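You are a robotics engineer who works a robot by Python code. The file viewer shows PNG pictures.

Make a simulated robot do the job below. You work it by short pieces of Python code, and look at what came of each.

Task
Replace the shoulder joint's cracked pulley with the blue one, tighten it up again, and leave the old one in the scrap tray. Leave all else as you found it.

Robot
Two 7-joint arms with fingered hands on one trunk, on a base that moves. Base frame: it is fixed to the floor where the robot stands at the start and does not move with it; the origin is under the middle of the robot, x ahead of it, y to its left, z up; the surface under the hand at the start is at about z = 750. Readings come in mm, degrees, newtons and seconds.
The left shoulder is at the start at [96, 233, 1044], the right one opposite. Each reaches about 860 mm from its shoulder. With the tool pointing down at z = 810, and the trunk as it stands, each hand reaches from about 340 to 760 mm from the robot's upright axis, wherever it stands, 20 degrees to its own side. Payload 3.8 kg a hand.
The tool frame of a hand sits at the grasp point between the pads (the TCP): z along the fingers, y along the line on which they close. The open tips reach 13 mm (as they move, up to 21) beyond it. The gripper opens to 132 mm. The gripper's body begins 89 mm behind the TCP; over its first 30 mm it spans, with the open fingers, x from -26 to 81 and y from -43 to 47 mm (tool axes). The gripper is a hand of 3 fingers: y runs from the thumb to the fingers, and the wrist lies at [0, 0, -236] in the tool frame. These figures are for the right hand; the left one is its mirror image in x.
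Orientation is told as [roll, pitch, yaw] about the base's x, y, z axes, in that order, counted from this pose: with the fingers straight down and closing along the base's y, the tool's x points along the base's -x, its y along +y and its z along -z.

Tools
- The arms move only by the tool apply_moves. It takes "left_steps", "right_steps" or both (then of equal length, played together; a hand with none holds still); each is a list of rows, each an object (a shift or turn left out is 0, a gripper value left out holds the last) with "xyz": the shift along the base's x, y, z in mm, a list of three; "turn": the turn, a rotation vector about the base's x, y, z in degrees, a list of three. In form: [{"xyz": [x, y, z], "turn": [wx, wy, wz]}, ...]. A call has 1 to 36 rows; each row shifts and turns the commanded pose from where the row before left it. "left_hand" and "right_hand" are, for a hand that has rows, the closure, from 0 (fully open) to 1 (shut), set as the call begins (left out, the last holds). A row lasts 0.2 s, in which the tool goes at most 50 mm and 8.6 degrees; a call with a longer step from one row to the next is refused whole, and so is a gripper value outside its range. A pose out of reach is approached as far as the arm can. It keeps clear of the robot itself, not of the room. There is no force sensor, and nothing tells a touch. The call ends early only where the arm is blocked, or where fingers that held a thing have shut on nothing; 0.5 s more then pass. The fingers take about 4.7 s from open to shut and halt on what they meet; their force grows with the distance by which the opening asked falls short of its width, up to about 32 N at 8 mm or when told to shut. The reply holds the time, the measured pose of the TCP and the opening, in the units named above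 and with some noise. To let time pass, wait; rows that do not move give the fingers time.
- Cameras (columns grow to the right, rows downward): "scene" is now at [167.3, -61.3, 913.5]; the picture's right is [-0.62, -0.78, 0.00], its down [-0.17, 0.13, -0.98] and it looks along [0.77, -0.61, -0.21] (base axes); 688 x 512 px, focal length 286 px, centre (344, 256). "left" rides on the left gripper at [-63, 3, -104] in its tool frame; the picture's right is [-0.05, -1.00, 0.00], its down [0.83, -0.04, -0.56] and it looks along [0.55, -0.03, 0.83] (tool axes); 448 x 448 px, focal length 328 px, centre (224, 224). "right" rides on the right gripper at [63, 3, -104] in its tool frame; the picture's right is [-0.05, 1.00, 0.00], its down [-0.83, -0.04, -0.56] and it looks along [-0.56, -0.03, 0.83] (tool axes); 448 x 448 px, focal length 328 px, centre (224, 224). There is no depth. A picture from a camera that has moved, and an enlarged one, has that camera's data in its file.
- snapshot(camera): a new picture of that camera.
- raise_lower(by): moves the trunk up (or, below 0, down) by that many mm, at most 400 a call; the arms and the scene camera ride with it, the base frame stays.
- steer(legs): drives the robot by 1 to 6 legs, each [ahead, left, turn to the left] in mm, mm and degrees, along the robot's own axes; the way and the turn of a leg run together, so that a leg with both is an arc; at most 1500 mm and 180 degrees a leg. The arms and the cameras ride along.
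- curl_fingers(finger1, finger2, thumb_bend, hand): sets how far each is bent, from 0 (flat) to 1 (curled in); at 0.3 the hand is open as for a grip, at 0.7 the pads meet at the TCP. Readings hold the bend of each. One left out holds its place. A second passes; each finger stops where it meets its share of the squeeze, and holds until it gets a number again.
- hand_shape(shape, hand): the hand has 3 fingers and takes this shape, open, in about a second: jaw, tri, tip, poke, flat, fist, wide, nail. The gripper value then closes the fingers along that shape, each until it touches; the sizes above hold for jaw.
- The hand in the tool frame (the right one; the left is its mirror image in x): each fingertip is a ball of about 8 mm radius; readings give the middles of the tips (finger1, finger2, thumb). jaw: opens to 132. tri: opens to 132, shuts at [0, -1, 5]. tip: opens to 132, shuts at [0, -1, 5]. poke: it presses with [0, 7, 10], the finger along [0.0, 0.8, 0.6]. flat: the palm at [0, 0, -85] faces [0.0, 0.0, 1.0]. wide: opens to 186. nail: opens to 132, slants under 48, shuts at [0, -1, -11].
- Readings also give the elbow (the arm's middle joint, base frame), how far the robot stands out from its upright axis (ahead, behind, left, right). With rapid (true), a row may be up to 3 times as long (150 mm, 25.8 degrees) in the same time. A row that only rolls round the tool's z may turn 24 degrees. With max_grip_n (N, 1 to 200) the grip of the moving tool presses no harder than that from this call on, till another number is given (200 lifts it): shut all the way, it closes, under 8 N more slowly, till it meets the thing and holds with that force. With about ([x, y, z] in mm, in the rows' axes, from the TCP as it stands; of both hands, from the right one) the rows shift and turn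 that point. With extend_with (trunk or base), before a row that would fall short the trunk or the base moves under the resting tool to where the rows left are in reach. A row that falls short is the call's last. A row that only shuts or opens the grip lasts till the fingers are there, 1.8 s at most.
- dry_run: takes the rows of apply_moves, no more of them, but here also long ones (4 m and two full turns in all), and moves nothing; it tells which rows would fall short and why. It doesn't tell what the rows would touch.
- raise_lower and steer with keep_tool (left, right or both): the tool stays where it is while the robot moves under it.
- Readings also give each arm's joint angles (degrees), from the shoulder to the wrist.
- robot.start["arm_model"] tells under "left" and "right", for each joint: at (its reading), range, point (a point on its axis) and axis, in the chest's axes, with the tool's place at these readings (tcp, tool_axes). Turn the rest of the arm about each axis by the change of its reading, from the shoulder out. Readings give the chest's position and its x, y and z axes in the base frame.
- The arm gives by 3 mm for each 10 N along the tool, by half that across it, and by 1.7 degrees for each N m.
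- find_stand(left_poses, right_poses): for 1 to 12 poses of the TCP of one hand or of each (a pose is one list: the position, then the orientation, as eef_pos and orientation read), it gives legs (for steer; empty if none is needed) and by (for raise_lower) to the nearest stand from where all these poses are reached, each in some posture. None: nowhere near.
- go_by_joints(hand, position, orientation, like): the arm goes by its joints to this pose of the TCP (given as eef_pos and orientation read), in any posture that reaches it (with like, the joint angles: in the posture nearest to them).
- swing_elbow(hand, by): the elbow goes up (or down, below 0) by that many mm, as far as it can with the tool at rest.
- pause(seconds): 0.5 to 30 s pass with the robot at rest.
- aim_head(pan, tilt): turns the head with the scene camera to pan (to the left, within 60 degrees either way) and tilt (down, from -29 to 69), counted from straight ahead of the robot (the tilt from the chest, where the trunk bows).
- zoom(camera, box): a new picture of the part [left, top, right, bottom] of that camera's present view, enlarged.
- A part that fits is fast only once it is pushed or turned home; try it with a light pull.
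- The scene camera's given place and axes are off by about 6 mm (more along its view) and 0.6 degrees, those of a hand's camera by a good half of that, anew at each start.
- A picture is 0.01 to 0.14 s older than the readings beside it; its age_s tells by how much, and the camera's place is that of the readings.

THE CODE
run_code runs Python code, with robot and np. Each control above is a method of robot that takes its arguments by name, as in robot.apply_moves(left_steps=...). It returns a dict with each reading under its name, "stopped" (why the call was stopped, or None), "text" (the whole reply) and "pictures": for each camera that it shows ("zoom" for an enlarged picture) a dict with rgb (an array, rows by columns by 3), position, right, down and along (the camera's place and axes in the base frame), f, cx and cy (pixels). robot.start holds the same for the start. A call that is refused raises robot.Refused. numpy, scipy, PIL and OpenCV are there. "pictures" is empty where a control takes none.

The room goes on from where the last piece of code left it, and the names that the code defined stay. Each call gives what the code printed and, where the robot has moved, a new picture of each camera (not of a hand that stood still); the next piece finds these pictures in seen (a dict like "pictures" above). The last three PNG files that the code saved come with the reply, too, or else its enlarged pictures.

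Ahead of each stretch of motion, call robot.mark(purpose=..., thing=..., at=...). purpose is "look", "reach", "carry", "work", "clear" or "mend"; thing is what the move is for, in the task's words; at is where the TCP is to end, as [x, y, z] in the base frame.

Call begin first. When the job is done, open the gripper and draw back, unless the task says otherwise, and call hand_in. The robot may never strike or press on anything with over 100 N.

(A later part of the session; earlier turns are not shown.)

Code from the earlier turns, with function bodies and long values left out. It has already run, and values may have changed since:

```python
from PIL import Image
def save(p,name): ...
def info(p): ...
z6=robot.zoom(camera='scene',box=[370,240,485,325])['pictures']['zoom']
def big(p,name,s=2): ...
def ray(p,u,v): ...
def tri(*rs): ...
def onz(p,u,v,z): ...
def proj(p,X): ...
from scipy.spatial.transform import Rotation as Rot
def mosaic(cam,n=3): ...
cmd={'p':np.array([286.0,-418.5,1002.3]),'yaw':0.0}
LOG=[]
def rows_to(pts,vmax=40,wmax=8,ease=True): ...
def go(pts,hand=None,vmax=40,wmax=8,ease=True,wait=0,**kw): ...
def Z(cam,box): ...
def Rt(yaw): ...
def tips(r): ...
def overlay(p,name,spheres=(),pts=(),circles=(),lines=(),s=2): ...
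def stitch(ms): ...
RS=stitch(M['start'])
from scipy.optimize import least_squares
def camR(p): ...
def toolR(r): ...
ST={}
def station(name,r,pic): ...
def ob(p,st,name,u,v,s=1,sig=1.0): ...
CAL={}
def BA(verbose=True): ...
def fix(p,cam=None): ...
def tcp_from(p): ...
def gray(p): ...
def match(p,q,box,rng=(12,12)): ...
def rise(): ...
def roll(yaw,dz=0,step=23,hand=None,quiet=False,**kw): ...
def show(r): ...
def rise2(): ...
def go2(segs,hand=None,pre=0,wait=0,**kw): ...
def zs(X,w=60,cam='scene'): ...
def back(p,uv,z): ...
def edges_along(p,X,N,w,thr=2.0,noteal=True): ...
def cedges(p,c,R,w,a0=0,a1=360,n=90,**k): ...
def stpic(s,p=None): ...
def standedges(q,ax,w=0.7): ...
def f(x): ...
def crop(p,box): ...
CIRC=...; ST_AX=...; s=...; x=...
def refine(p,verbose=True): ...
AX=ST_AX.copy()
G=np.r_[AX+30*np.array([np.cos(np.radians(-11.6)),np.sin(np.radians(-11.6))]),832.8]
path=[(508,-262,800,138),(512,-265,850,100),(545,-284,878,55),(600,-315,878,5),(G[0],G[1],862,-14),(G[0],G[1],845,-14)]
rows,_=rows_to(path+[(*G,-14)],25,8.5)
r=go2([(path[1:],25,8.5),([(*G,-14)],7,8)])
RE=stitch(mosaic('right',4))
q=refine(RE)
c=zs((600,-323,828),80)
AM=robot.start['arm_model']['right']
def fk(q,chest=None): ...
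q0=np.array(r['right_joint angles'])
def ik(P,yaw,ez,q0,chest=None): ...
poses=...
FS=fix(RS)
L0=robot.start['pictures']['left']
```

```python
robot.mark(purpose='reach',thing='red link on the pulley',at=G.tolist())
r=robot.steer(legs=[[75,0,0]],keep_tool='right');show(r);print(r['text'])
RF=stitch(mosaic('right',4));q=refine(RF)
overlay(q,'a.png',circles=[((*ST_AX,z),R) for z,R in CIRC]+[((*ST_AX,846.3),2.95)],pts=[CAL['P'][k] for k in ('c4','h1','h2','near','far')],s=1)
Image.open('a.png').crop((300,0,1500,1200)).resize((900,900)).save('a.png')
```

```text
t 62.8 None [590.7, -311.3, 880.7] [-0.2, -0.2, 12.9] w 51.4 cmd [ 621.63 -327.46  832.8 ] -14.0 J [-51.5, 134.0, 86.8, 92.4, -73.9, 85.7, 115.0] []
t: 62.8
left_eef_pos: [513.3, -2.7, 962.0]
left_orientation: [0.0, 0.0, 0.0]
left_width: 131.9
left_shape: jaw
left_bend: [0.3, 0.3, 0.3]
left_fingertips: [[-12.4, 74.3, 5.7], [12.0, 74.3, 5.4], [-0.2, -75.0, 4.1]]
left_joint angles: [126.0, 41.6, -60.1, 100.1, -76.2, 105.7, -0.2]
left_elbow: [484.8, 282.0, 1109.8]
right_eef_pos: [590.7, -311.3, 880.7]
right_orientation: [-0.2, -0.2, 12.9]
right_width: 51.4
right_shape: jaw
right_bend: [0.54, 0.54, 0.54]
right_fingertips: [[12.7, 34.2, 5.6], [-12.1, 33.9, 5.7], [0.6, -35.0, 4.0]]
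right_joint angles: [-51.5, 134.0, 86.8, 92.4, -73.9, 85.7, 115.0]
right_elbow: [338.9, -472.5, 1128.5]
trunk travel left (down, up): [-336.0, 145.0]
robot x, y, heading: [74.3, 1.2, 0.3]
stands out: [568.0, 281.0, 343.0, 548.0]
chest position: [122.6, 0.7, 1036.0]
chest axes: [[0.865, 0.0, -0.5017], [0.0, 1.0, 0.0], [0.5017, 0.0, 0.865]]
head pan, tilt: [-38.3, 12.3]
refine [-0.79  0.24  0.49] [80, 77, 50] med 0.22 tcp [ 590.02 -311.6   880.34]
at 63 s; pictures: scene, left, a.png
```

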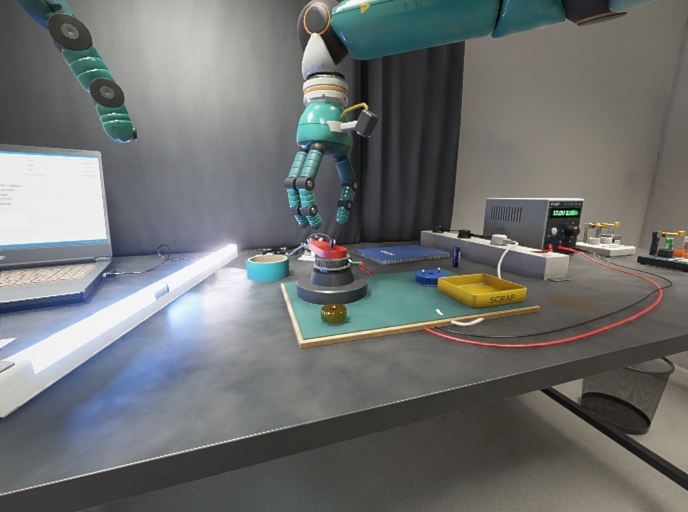

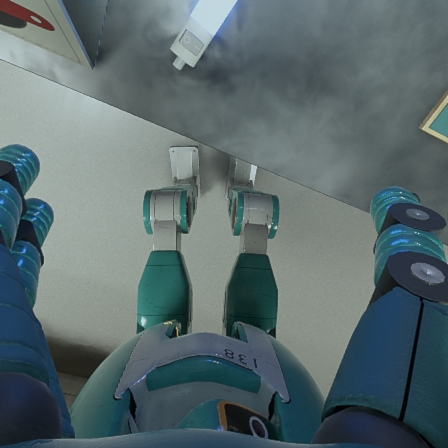

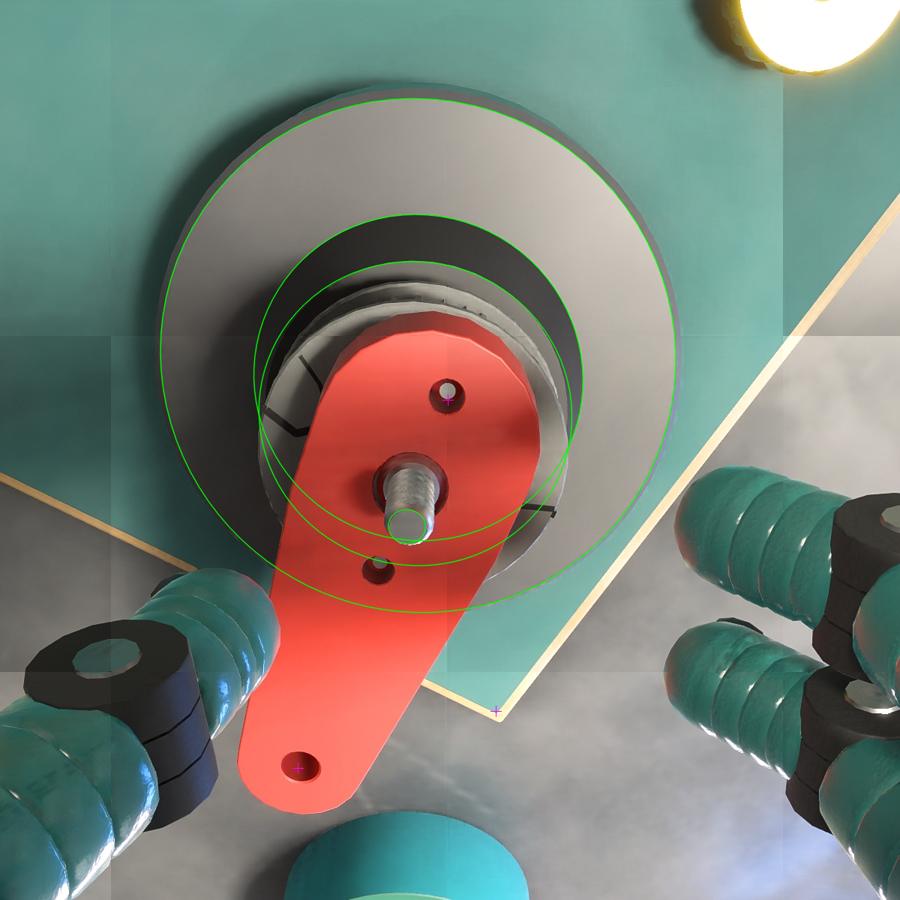

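```python
K='right fingertips at the last pose, as now bent (base frame)'
def cmdtips(pre=[]):
    return np.mean([np.array(robot.dry_run(right_steps=pre+[{'xyz':[float(d)]*3}])[K])-d for d in np.arange(0.05,1,0.1)],0)
T0=cmdtips();print(T0,tips(r))
T1=cmdtips([{'turn':[0,0,90]},{'turn':[0,0,90]}]);print('axis',((T0+T1)/2).round(2))
cmd['p']=np.array([590.3,-311.5,880.4]);cmd['yaw']=12.9
rows,_=rows_to([(G[0],G[1],858,-14),(*G,-14)],25,8.5);print(robot.dry_run(right_steps=rows)['text'])
def holefit(q,c,R,z,w=0.6,**k):
    c=np.array(c[:2],float)
    for it in range(3):
        e=back(q,cedges(q,(*c,z),R,w,n=60,noteal=False,**k),z)[:,:2]
        s=least_squares(lambda x:np.linalg.norm(e-x[:2],axis=1)-x[2],[*c,R],loss='cauchy',f_scale=0.1);c=s.x[:2];R=s.x[2];w=max(w*0.6,0.35)
    return s.x.round(2),np.median(abs(s.fun)).round(3),len(e)
u=np.array([np.cos(np.radians(-11.6)),np.sin(np.radians(-11.6))])
for q_ in (q,refine(RE)):
    print([holefit(q_,AX+s_*u,R_,832.0,0.9) for s_,R_ in ((-17.3,3),(0,6.3),(17,3),(66,4.2))])
    print('pins',[holefit(q_,AX+s_*u,1.3,828,0.6) for s_ in (-17,17)],'stud',holefit(q_,AX,2.9,846.3,0.5))
```

```text
[[ 571.7 -281.   873.9]
 [ 595.1 -275.6  874. ]
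 [ 598.9 -345.5  876. ]] [[ 570.70932519 -280.81322673  874.93635741]
 [ 594.95064477 -275.5693473   874.92397397]
 [ 597.94516488 -345.56097148  876.8201264 ]]
axis [[ 591.   -311.45  873.9 ]
 [ 591.   -311.4   874.  ]
 [ 591.   -311.4   876.  ]]
every row is in reach
right fingertips at the last pose, as now bent (base frame): [[619.0, -291.0, 826.0], [642.0, -297.0, 826.0], [614.0, -361.0, 828.0]]
refine [-0.52  0.55  0.41] [80, 80, 50] med 0.18 tcp [ 592.3  -311.53  879.63]
[(array([ 575.15, -317.98,    2.92]), np.float64(0.021), 60), (array([ 591.98, -321.41,    6.56]), np.float64(0.034), 51), (array([ 608.6 , -324.72,    2.9 ]), np.float64(0.024), 60), (array([ 656.64, -334.44,    3.94]), np.float64(0.021), 60)]
pins [(array([ 575.55, -317.87,    1.35]), np.float64(0.017), 60), (array([ 609.05, -324.6 ,    1.33]), np.float64(0.019), 60)] stud (array([ 592.43, -321.07,    3.1 ]), np.float64(0.037), 60)
[(array([ 575.11, -318.08,    2.96]), np.float64(0.03), 60), (array([ 591.88, -321.48,    6.55]), np.float64(0.027), 52), (array([ 608.54, -324.82,    2.91]), np.float64(0.022), 60), (array([ 656.63, -334.54,    3.95]), np.float64(0.022), 60)]
pins [(array([ 575.46, -317.95,    1.35]), np.float64(0.013), 60), (array([ 608.98, -324.69,    1.34]), np.float64(0.018), 60)] stud (array([ 592.34, -321.15,    3.12]), np.float64(0.047), 60)
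at 63 s; pictures: scene
```

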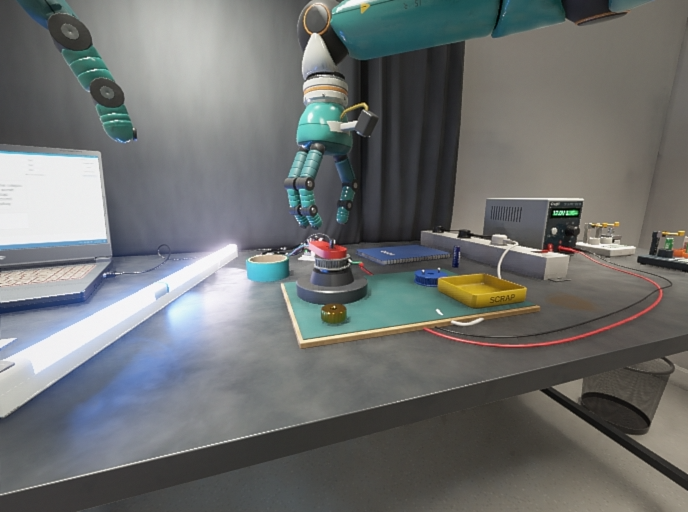

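```python
cmd['p']=np.array([591.0,-311.4,879.6]);cmd['yaw']=13.0
AX=np.array([592.3,-321.25])
G=np.array([621.4,-327.4,832.8])
robot.mark(purpose='reach',thing='red link on the pulley',at=G.tolist())
r=go2([([(G[0],G[1],858,-14),(G[0],G[1],842,-14)],25,8.5),([(*G,-14)],7,8)])
RG=stitch(mosaic('right',4));q=refine(RG)
c=zs((606,-323,832),80);big(c,'a.png')
```

```text
t 64.7 None [621.9, -327.7, 834.1] [-0.4, -0.4, -13.9] w 51.4 cmd [ 621.4 -327.4  832.8] -14.0 J [-51.3, 138.4, 76.9, 84.6, -72.3, 77.6, 135.7] [("right joints allow a turn about the tool's z of", [40.0, -310.0])]
refine [-0.35 -0.14 -1.24] [44, 79, 50] med 0.41 tcp [ 620.74 -328.1   834.21]
at 65 s; pictures: scene, right, a.png
```

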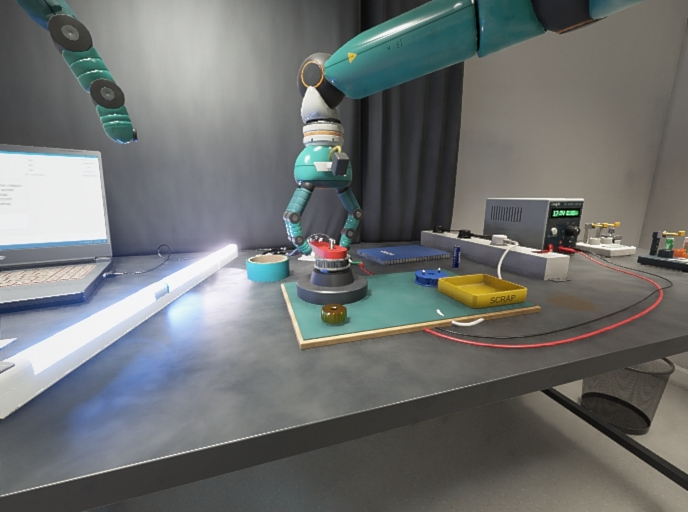

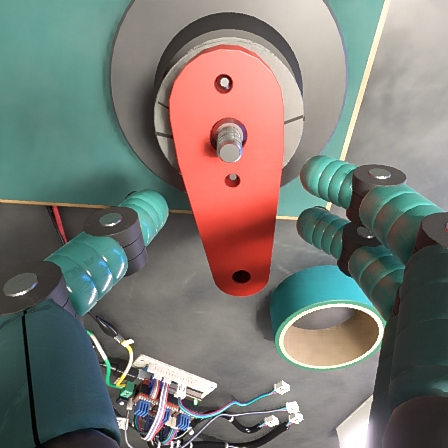

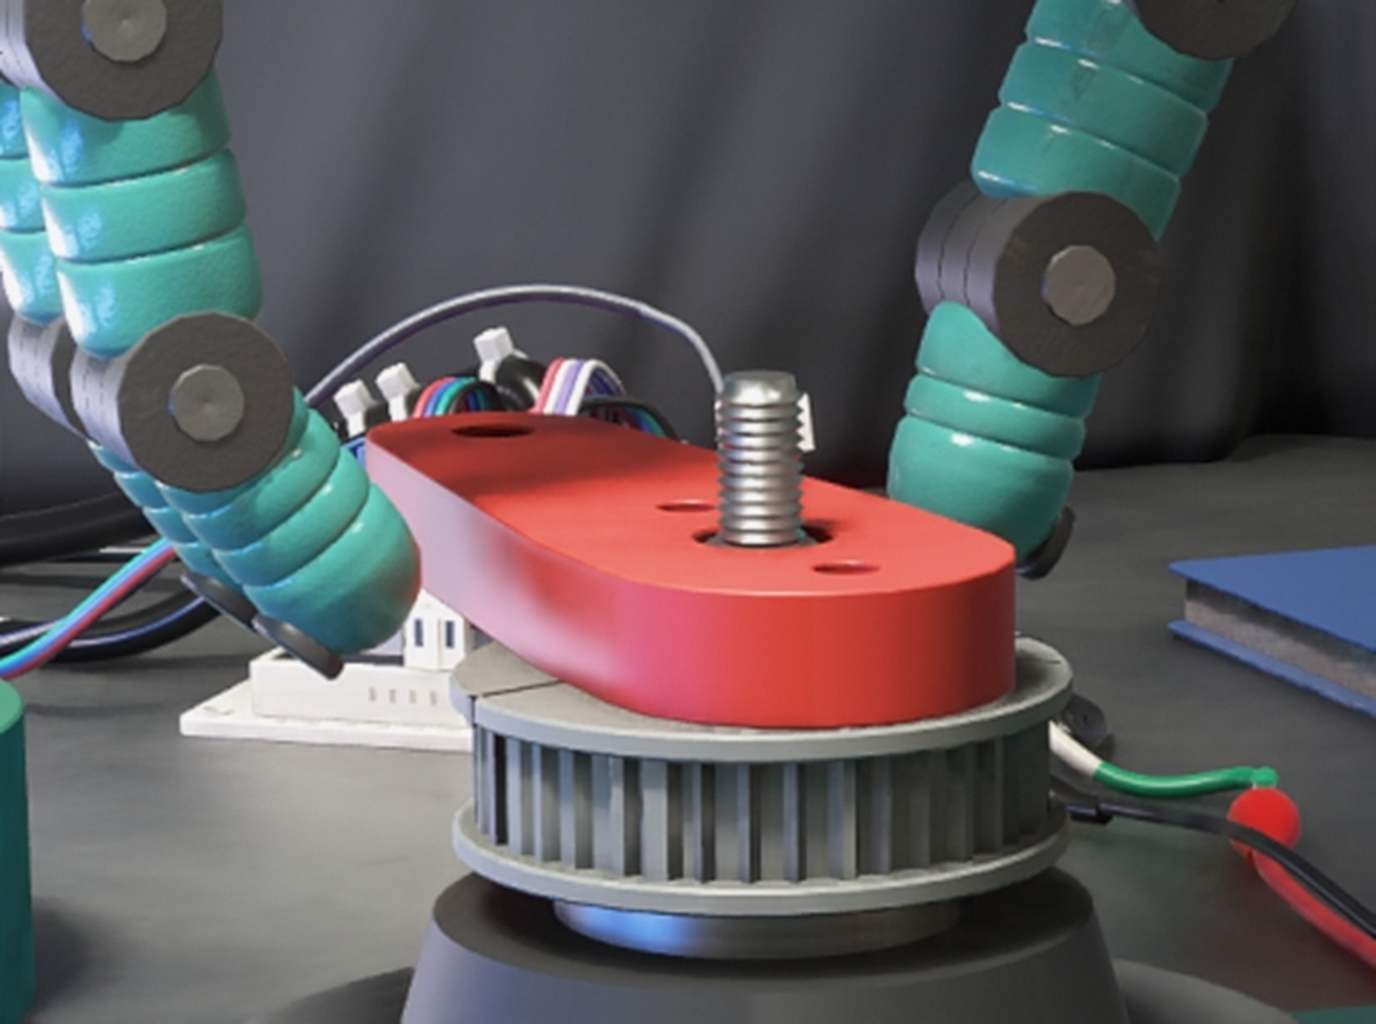

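```python
G=np.array([622.8,-327.6,832.5])
d=G-np.array([621.0,-328.0,834.1])
r=robot.apply_moves(right_steps=[{'xyz':d.tolist(),'turn':[0.35,0.25,0]}]+[{'xyz':[0,0,0]}]*4,right_hand=1.0,max_grip_n=15)
cmd['p']=G.copy();show(r);print(r['right_fingertips'])
RG2=stitch(mosaic('right',4));q=refine(RG2)
print([holefit(q,AX+s_*u,R_,832.0,0.9) for s_,R_ in ((-17.3,3),(0,6.5),(17,3),(66,4))])
c=zs((606,-323,832),80);big(c,'a.png')
```

```text
t 66.2 None [621.7, -328.1, 832.4] [-0.2, 0.1, -13.8] w 28.3 cmd [ 622.8 -327.6  832.5] -14.0 J [-51.6, 139.0, 76.9, 83.6, -71.7, 77.6, 135.1] [("right joints allow a turn about the tool's z of", [40.0, -310.0])]
[[11.4, 21.1, 4.5], [-11.9, 20.4, 4.7], [0.9, -23.8, 3.5]]
refine [-0.49  0.59 -0.16] [42, 79, 50] med 0.46 tcp [ 622.85 -326.98  832.04]
[(array([ 575.14, -317.43,    2.95]), np.float64(0.028), 60), (array([ 591.95, -321.03,    6.57]), np.float64(0.022), 51), (array([ 608.6 , -324.47,    2.92]), np.float64(0.029), 60), (array([ 656.97, -334.56,    3.99]), np.float64(0.042), 60)]
at 66 s; pictures: scene, right, a.png
```

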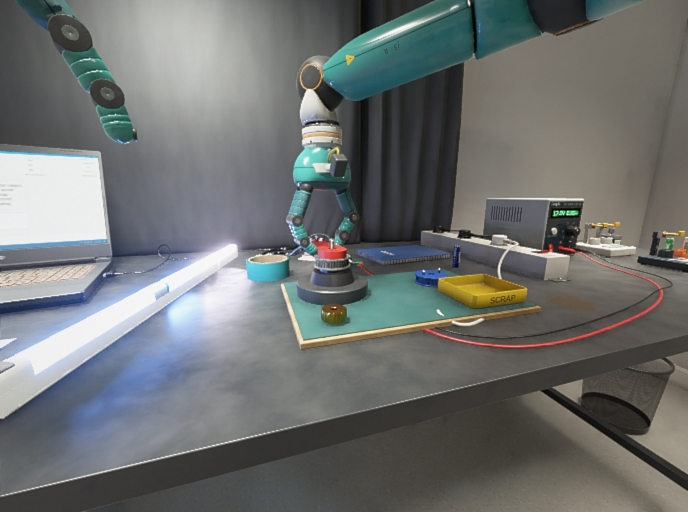

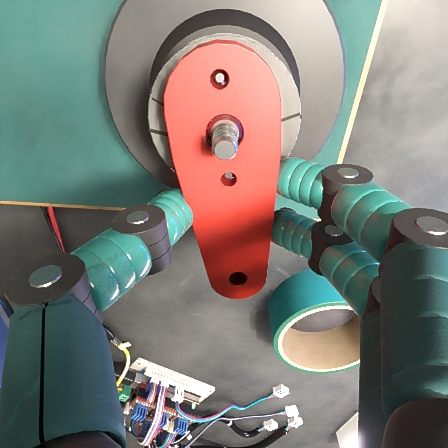

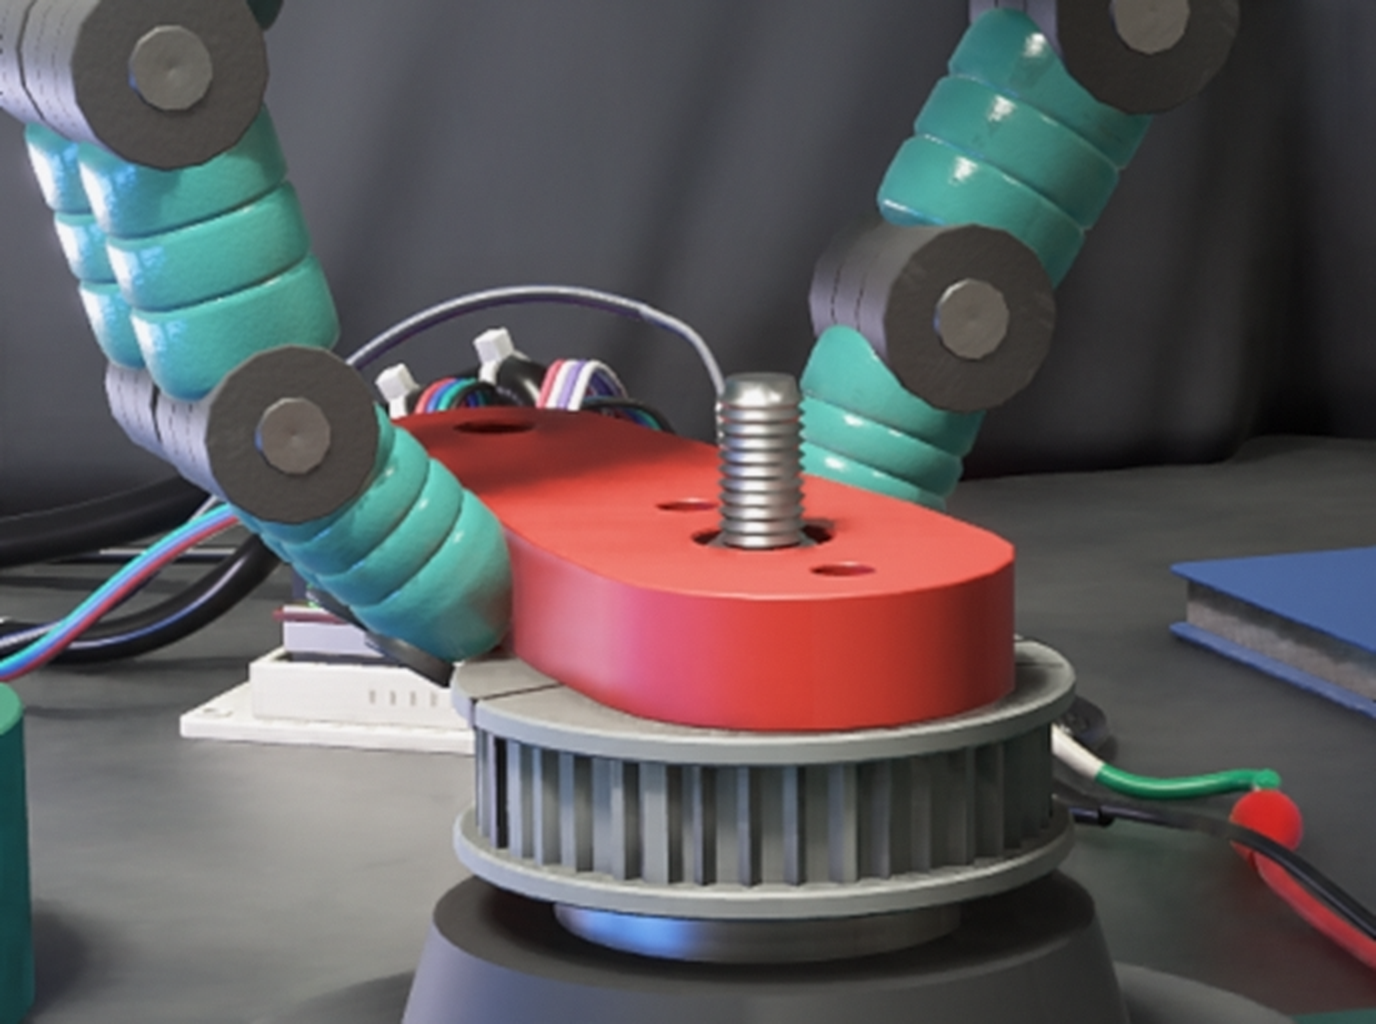

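```python
LK=np.array([517.,-368.,772.5])
robot.mark(purpose='carry',thing='red link, to the mat',at=LK.tolist())
r=go2([([(G[0],G[1],845,-14)],3,8),([(G[0],G[1],872,-14)],9,8)])
RI=stitch(mosaic('right',4));q=refine(RI)
print([holefit(q,AX+s_*u,R_,832.0+q['tcp'][2]-832.04,0.9) for s_,R_ in ((-17.3,3),(0,6.5),(17,3),(66,4))])
c=zs((600,-323,840),80);big(c,'a.png')
```

```text
t 68.7 None [621.8, -325.9, 871.6] [-0.2, 0.0, -13.8] w 27.6 cmd [ 622.8 -327.6  872. ] -14.0 J [-46.9, 138.3, 77.0, 82.7, -69.9, 82.4, 134.5] [("right joints allow a turn about the tool's z of", [40.0, -310.0])]
refine [0.43 0.53 0.8 ] [44, 80, 50] med 0.36 tcp [ 622.28 -326.31  871.6 ]
[(array([ 574.48, -316.71,    3.04]), np.float64(0.046), 60), (array([ 591.14, -320.15,    6.29]), np.float64(0.054), 60), (array([ 607.9 , -323.67,    2.91]), np.float64(0.031), 60), (array([ 656.57, -333.82,    4.04]), np.float64(0.035), 60)]
at 69 s; pictures: scene, right, a.png
```

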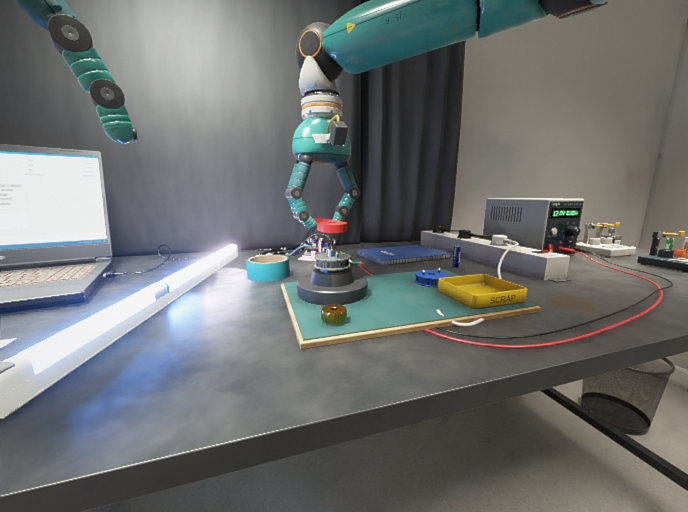

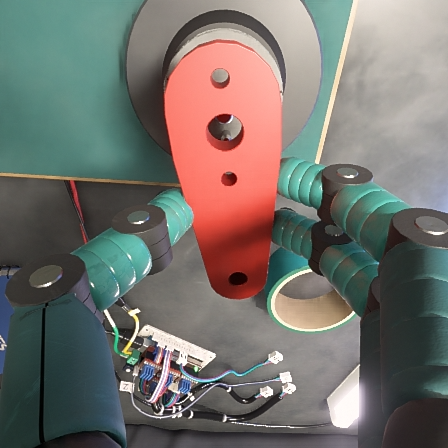

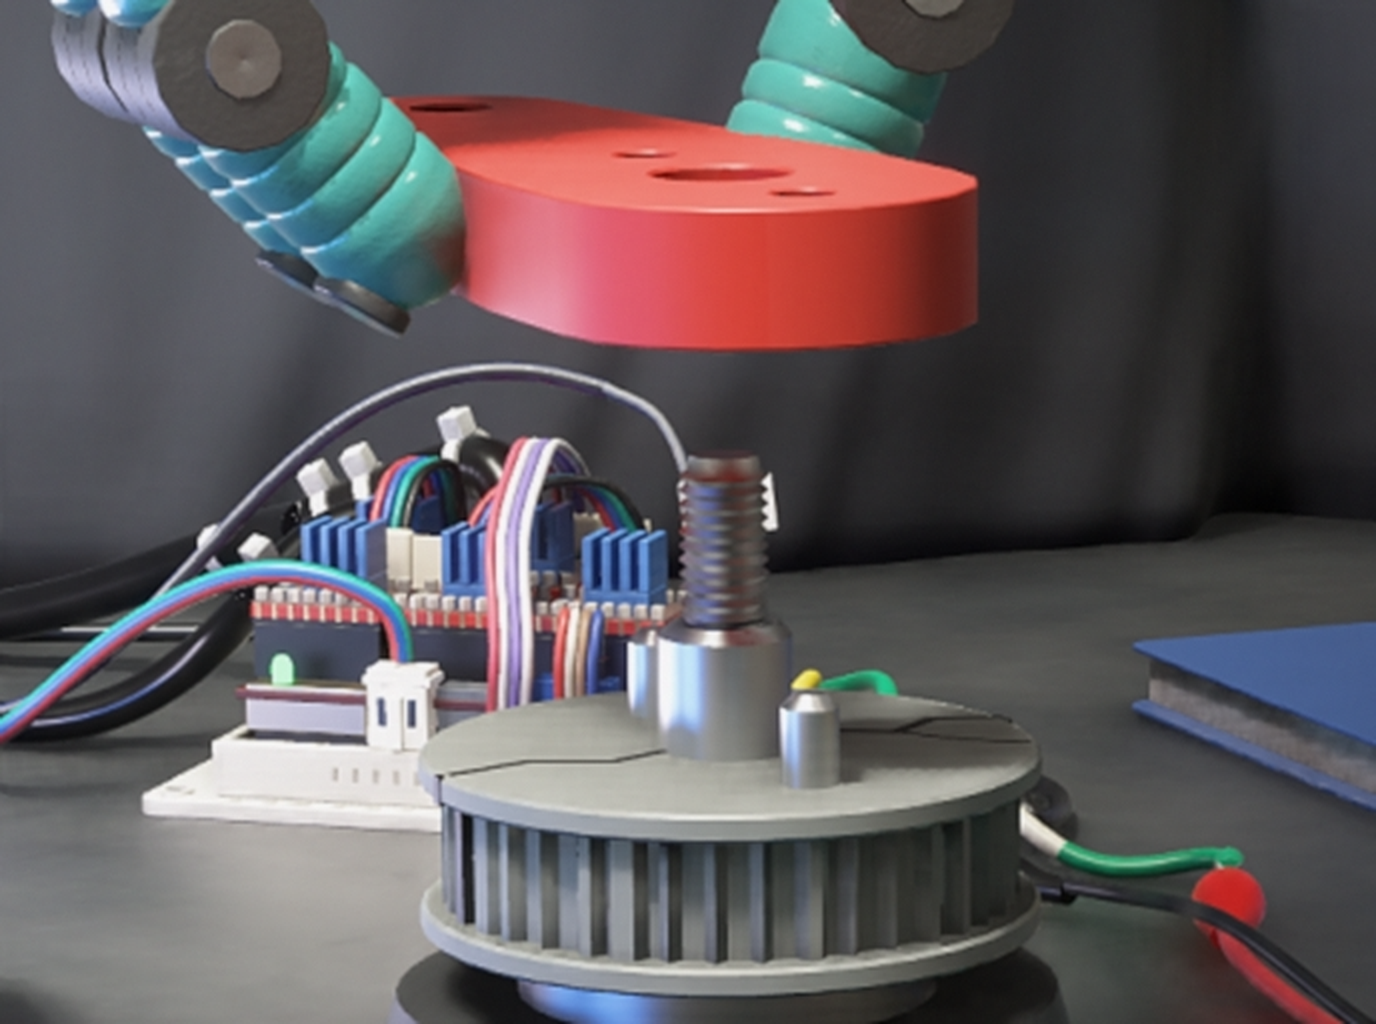

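```python
LK=np.array([494.,-369.,773.4])
robot.mark(purpose='carry',thing='red link, to the mat',at=LK.tolist())
def reachable(segs):
    keep=(cmd['p'].copy(),cmd['yaw']);rows=[]
    for pts,v,w in segs:
        rr,end=rows_to(pts,v,w);rows+=rr;cmd['p']=end[:3].copy();cmd['yaw']=float(end[3])
    cmd['p'],cmd['yaw']=keep
    t=robot.dry_run(right_steps=rows)['text'].split('\n')[0]
    assert t.startswith('every row'),t
    return segs
r=go2(reachable([([(560,-355,876,-14),(507,-368,858,-14),(494,-369,822,-14),(494,-369,786,-14)],32,8),([(*LK,-14)],4,8)]))
c=zs((490,-369,772),130);big(c,'a.png');print(tcp_from(robot.snapshot(camera='right')['pictures']['right']),r['right_fingertips'])
```

```text
t 71.5 None [494.0, -367.6, 774.0] [0.2, 0.3, -13.8] w 27.5 cmd [ 494.  -369.   773.4] -14.0 J [-47.8, 118.7, 63.9, 113.8, -80.8, 67.0, 143.5] [("right joints allow a turn about the tool's z of", [20.0, -310.0])]
[ 495.61 -367.95  775.01] [[12.4, 22.3, 5.9], [-11.9, 20.4, 4.7], [-0.5, -23.0, 3.9]]
at 72 s; pictures: scene, right, a.png
```

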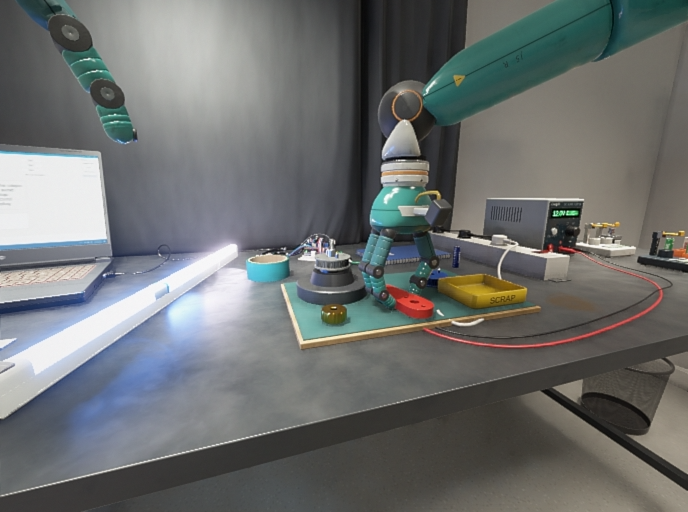

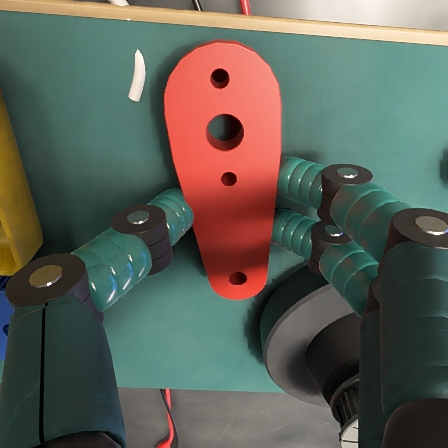

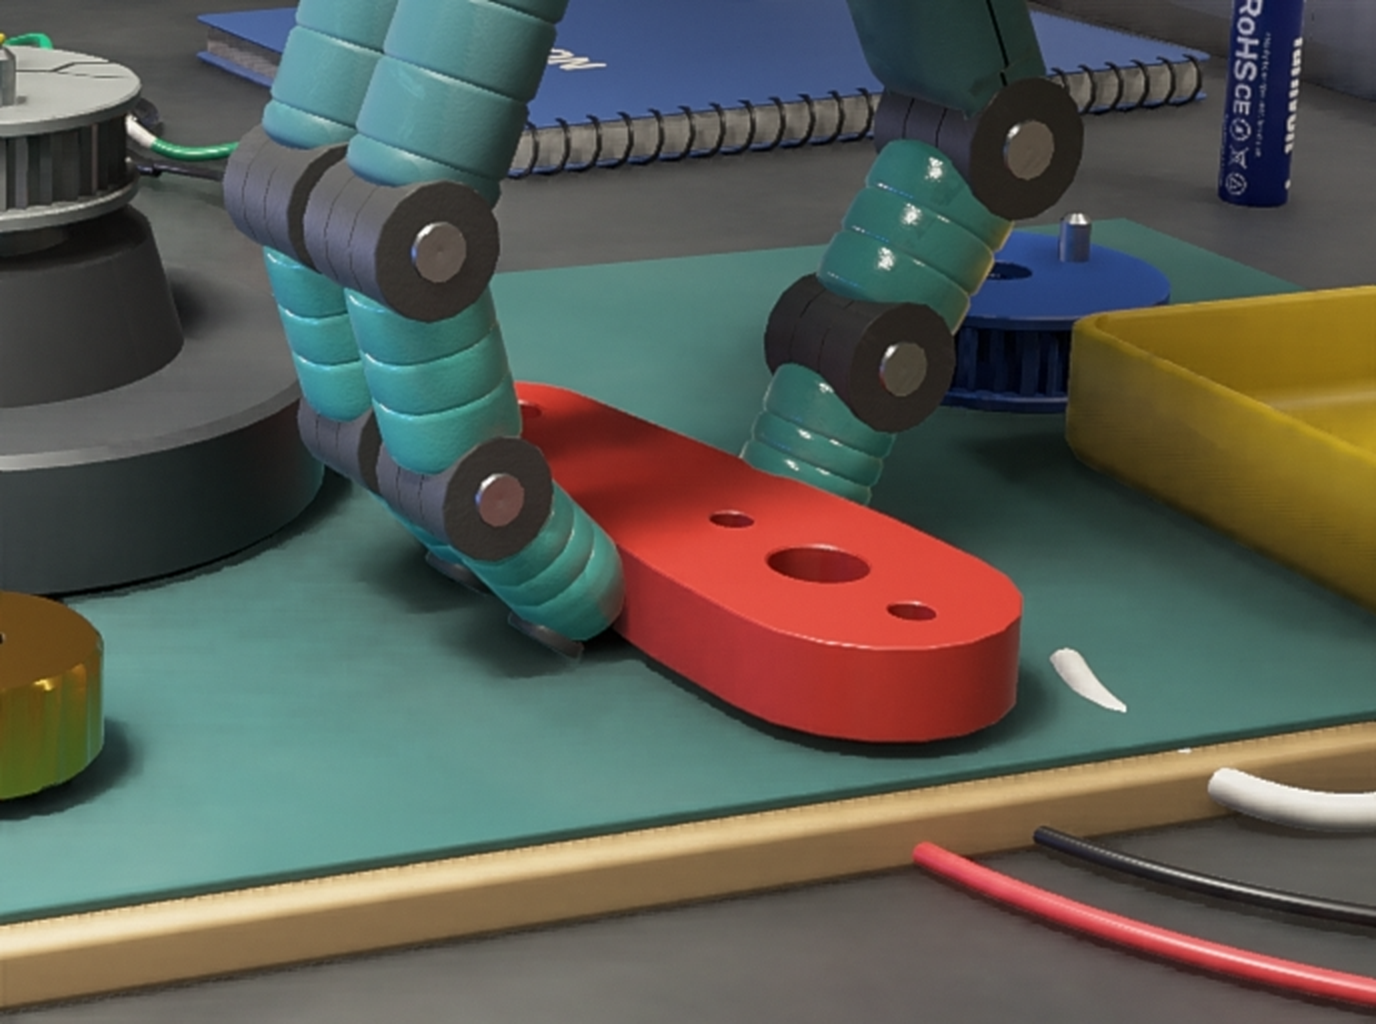

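```python
FS=stpic('start');F6=fix(z6,'scene')
# rim inner edge samples: (picture, side, u, v); sides: 0 near,1 left(+y),2 far,3 right(-y)
sm=[(FS,0,600,755),(FS,0,875,824),(FS,1,884,842),(FS,1,824,1020),(FS,2,808,1031),(FS,2,556,972),(FS,3,541,953),(FS,3,581,770),
    (F6,0,760/2,494/2),(F6,0,1230/2,445/2),(F6,1,420/2,357/2),(F6,1,690/2,487/2),(F6,2,450/2,343/2),(F6,2,860/2,308/2),(F6,3,930/2,314/2),(F6,3,1240/2,428/2)]
def g(x):
    cx,cy,a,hx,hy,z=x;R=Rot.from_euler('z',a,degrees=True).as_matrix();out=[]
    for p,sd,uu,vv in sm:
        l=R.T@(back(p,np.array([uu,vv]),z)[0]-[cx,cy,z]);out.append([l[0]+hx,l[1]-hy,l[0]-hx,l[1]+hy][sd]*(1 if p is FS else .4))
    return out
s=least_squares(g,[438,-488,-20,39,44,782]);print(s.x.round(1),np.round(s.fun,1));TR=s.x
R=Rot.from_euler('z',TR[2],degrees=True).as_matrix()
def rect(hx,hy,z): return [np.array([TR[0],TR[1],z])+R@[a*hx,b*hy,0] for a,b in ((1,1),(1,-1),(-1,-1),(-1,1),(1,1))]
overlay(crop(FS,(510,690,930,1070)),'a.png',lines=[rect(TR[3],TR[4],TR[5]),rect(TR[3],TR[4],762)])
overlay(F6,'b.png',lines=[rect(TR[3],TR[4],TR[5]),rect(TR[3],TR[4],762)])
```

```text
[ 438.2 -487.1  -19.9   40.4   45.   782.3] [ 0.5 -0.5 -0.3  0.4 -0.1 -0.1 -0.8  0.6  0.1 -0.  -0.3  0.1  0.2  0.1
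 -0.1  0.7]
at 72 s; pictures: a.png, b.png
```

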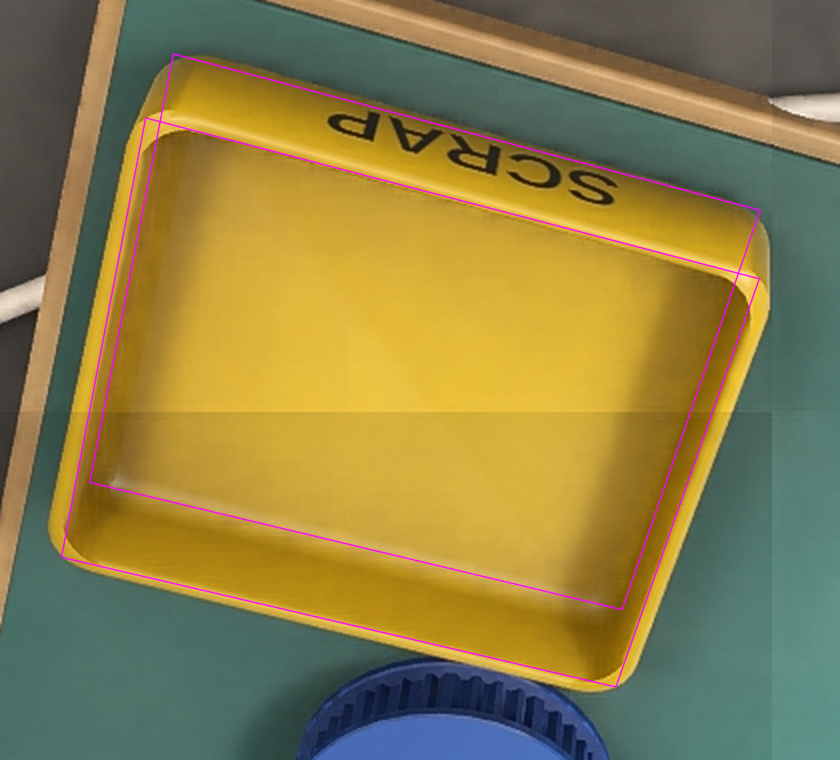

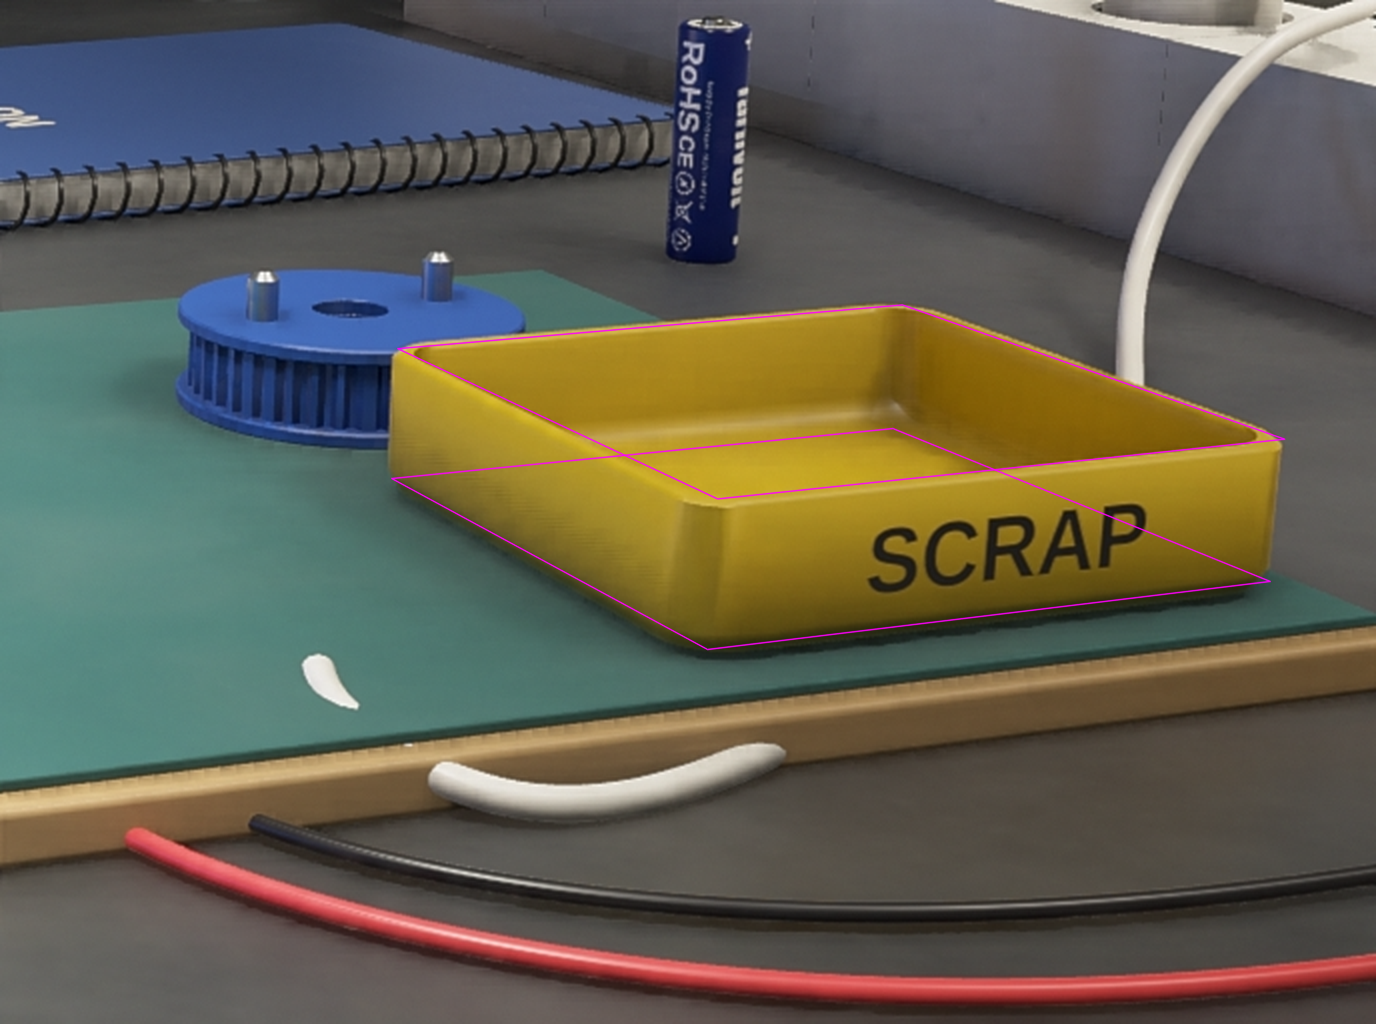

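```python
robot.mark(purpose='clear',thing='red link',at=[494,-369,830])
r=go2([([(494,-369,795,-14),(494,-369,835,-14)],22,8)],hand=0.66,pre=1)
RJ=stitch(mosaic('right',4))
robot.mark(purpose='reach',thing='cracked pulley',at=[*AX,818])
r=go2(reachable([([(505,-364,860,-10),(550,-342,872,-3),(AX[0],AX[1],866,5),(AX[0],AX[1],832,5)],28,8),([(*AX,818,5)],8,8)]),hand=0.45)
RK=stitch(mosaic('right',4));q=refine(RK)
print('pins',[holefit(q,AX+s_*u,1.3,828,0.8) for s_ in (-17,17)],'stud',holefit(q,AX,3.1,846.3,0.5),r['right_fingertips'])
c=zs((*AX,822),90);save(c,'a.png')
```

```text
t 73.8 None [495.2, -366.8, 834.0] [0.2, 0.3, -13.9] w 44.5 cmd [ 494. -369.  835.] -14.0 J [-40.3, 115.5, 67.3, 114.1, -76.2, 77.2, 142.6] [("right joints allow a turn about the tool's z of", [30.0, -310.0])]
t 76.2 None [592.4, -320.3, 817.1] [0.3, 0.1, 4.9] w 72.0 cmd [ 592.3  -321.25  818.  ] 5.0 J [-45.6, 135.7, 68.0, 93.0, -70.4, 72.2, 120.3] [("right joints allow a turn about the tool's z of", [50.0, -290.0])]
refine [-0.23  0.81  0.38] [70, 72, 50] med 0.25 tcp [ 592.08 -320.35  816.72]
pins [(array([ 575.59, -317.69,    1.63]), np.float64(0.096), 60), (array([ 608.94, -325.03,    1.45]), np.float64(0.042), 60)] stud (array([ 592.56, -321.16,    3.04]), np.float64(0.038), 54) [[12.5, 43.6, 4.1], [-11.5, 43.9, 5.5], [-0.2, -44.8, 3.5]]
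at 76 s; pictures: scene, right, a.png
```

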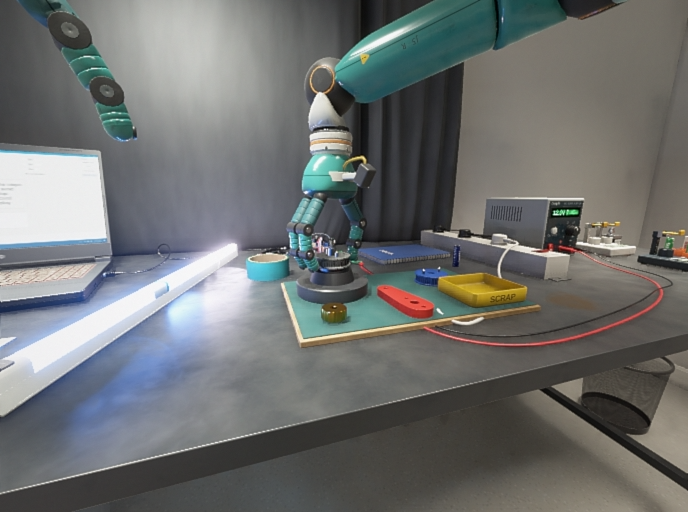

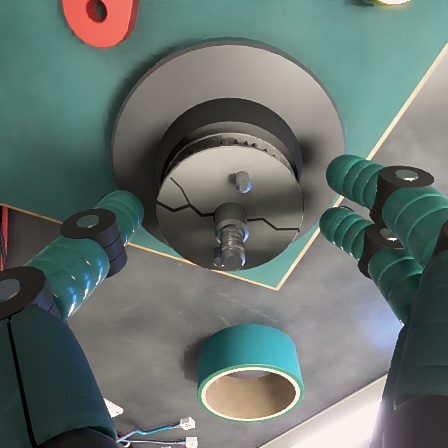

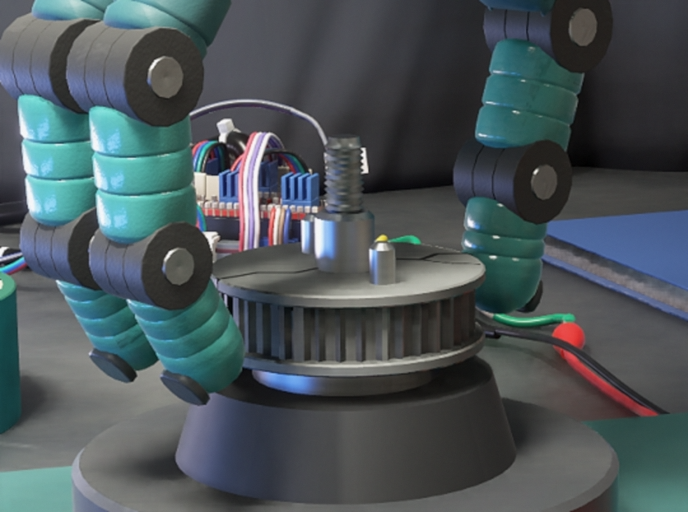

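```python
r=robot.apply_moves(right_steps=[{'xyz':[0.2,-1.1,1.7],'turn':[-0.2,-0.1,0]}]+[{'xyz':[0,0,0]}]*4,right_hand=1.0,max_grip_n=15)
cmd['p']=np.array([592.35,-321.45,818.8]);show(r);print(r['right_fingertips'])
RK2=stitch(mosaic('right',4));q=refine(RK2)
print('rim',holefit(q,AX,27.7,820,0.8),'stud',holefit(q,AX,3.1,846.3,0.5))
robot.mark(purpose='carry',thing='cracked pulley, to the scrap tray',at=[438,-487,780])
r=go2([([(592.35,-321.45,830,5)],4,8)])
c=zs((*AX,828),90);save(c,'a.png')
```

```text
t 77.7 None [593.8, -321.0, 819.2] [0.3, 0.1, 4.9] w 47.5 cmd [ 592.35 -321.45  818.8 ] 5.0 J [-45.4, 135.7, 68.0, 92.8, -70.3, 72.4, 120.0] [("right joints allow a turn about the tool's z of", [50.0, -290.0])]
[[11.9, 31.0, 5.5], [-12.0, 30.6, 5.1], [0.0, -33.9, 3.6]]
refine [0.36 0.98 0.57] [74, 71, 50] med 0.28 tcp [ 592.77 -320.84  818.68]
rim (array([ 592.  , -321.44,   28.02]), np.float64(0.043), 60) stud (array([ 592.44, -321.07,    3.06]), np.float64(0.037), 55)
t 78.8 None [592.7, -321.1, 829.6] [0.0, -0.2, 5.0] w 45.6 cmd [ 592.35 -321.45  830.  ] 5.0 J [-43.8, 135.2, 68.1, 93.1, -70.2, 73.8, 120.3] [("right joints allow a turn about the tool's z of", [50.0, -290.0])]
at 79 s; pictures: scene, right, a.png
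```

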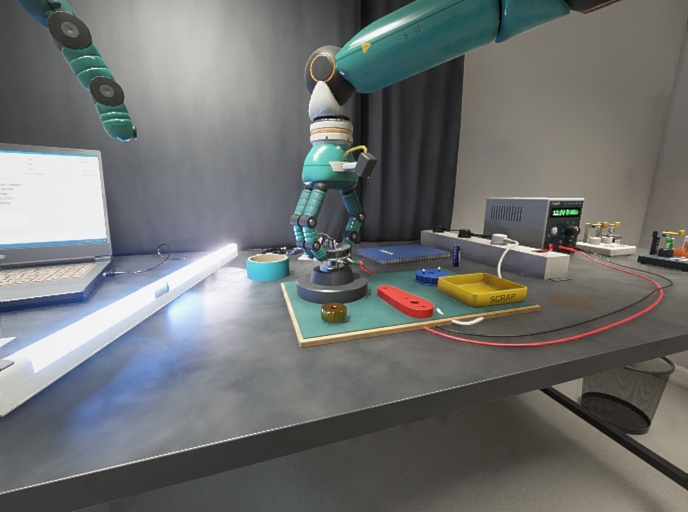

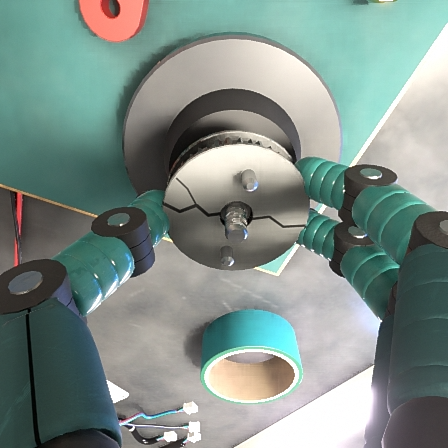

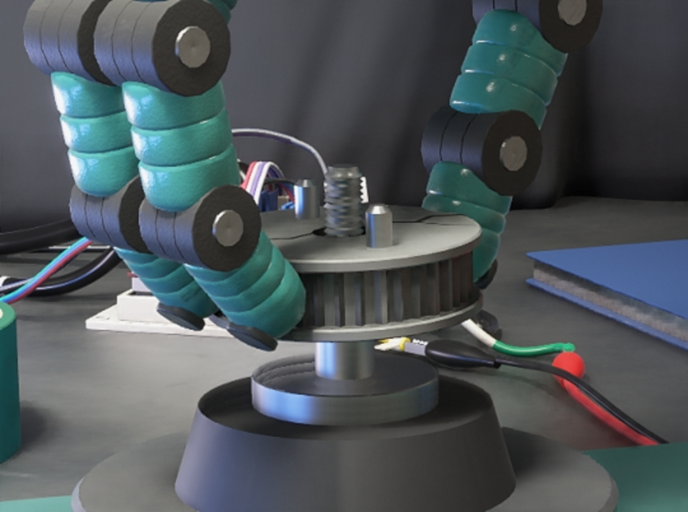

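```python
from scipy.optimize import minimize
def handpts(yf=34.8,yt=37.8):
    P=[];Rr=[]
    for s_ in np.linspace(0,23,24):
        for sx in (12,-12): P.append([sx,yf+s_*np.sin(np.radians(40)),5-s_*np.cos(np.radians(40))]);Rr.append(8.3)
        P.append([0,-yt-s_*np.sin(np.radians(20)),3.5-s_*np.cos(np.radians(20))]);Rr.append(9.2)
    return np.array(P),np.array(Rr)
def clear(x,y,z,yaw,TRc=(438.2,-487.1,-20.5)):
    P,Rr=handpts();W=np.array([x,y,z])+P@Rt(yaw).T
    L=(W-[TRc[0],TRc[1],782.3])@Rot.from_euler('z',TRc[2],degrees=True).as_matrix()
    dxy=np.minimum(40-abs(L[:,0]),45-abs(L[:,1]));d=np.where(L[:,2]>0,np.hypot(np.maximum(dxy,0),L[:,2]),dxy)
    return (d-Rr).min()
BEST={}
for z in (777,778,779,780,782):
    s=minimize(lambda v:-clear(v[0],v[1],z,v[2]),[440,-494,19],method='Nelder-Mead',options=dict(initial_simplex=[[440,-494,19],[442,-494,19],[440,-492,19],[440,-494,22]]));BEST[z]=s.x;print(z,s.x.round(1),round(-s.fun,1))
b=BEST[779]
robot.mark(purpose='carry',thing='cracked pulley, to the scrap tray',at=[b[0],b[1],779])
r=go2(reachable([([(592.35,-321.45,862,5)],8,8),([(592.35,-321.45,872,5),(565,-355,878,8),(480,-450,860,15),(b[0],b[1],825,b[2]),(b[0],b[1],803,b[2])],32,8)]))
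RL=stitch(mosaic('right',4));q=fix(RL,'right');print(tcp_from(RL))
TR[2]=-20.5;R=Rot.from_euler('z',TR[2],degrees=True).as_matrix()
overlay(crop(q,(200,150,1600,1550)),'a.png',lines=[rect(40,45,782.3)],pts=[CAL['P'][k] for k in ('blue','pin1','pin2','c3')],s=1)
cs=zs((*AX,822),70);big(cs,'b.png')
```

```text
777 [ 441.5 -493.5   19.2] -0.9
778 [ 441.4 -493.3   19.1] -0.5
779 [ 441.4 -493.1   19. ] -0.2
780 [ 441.3 -492.9   19. ] 0.2
782 [ 441.2 -492.6   18.8] 1.0
t 82.3 None [443.1, -495.3, 802.1] [-0.1, 0.3, 18.9] w 45.6 cmd [ 441.37 -493.14  803.  ] 19.04 J [-45.4, 98.1, 65.0, 110.6, -81.5, 76.9, 89.5] [("right joints allow a turn about the tool's z of", [80.0, -260.0])]
[ 442.28 -493.1   801.74]
at 82 s; pictures: scene, right, a.png, b.png
```

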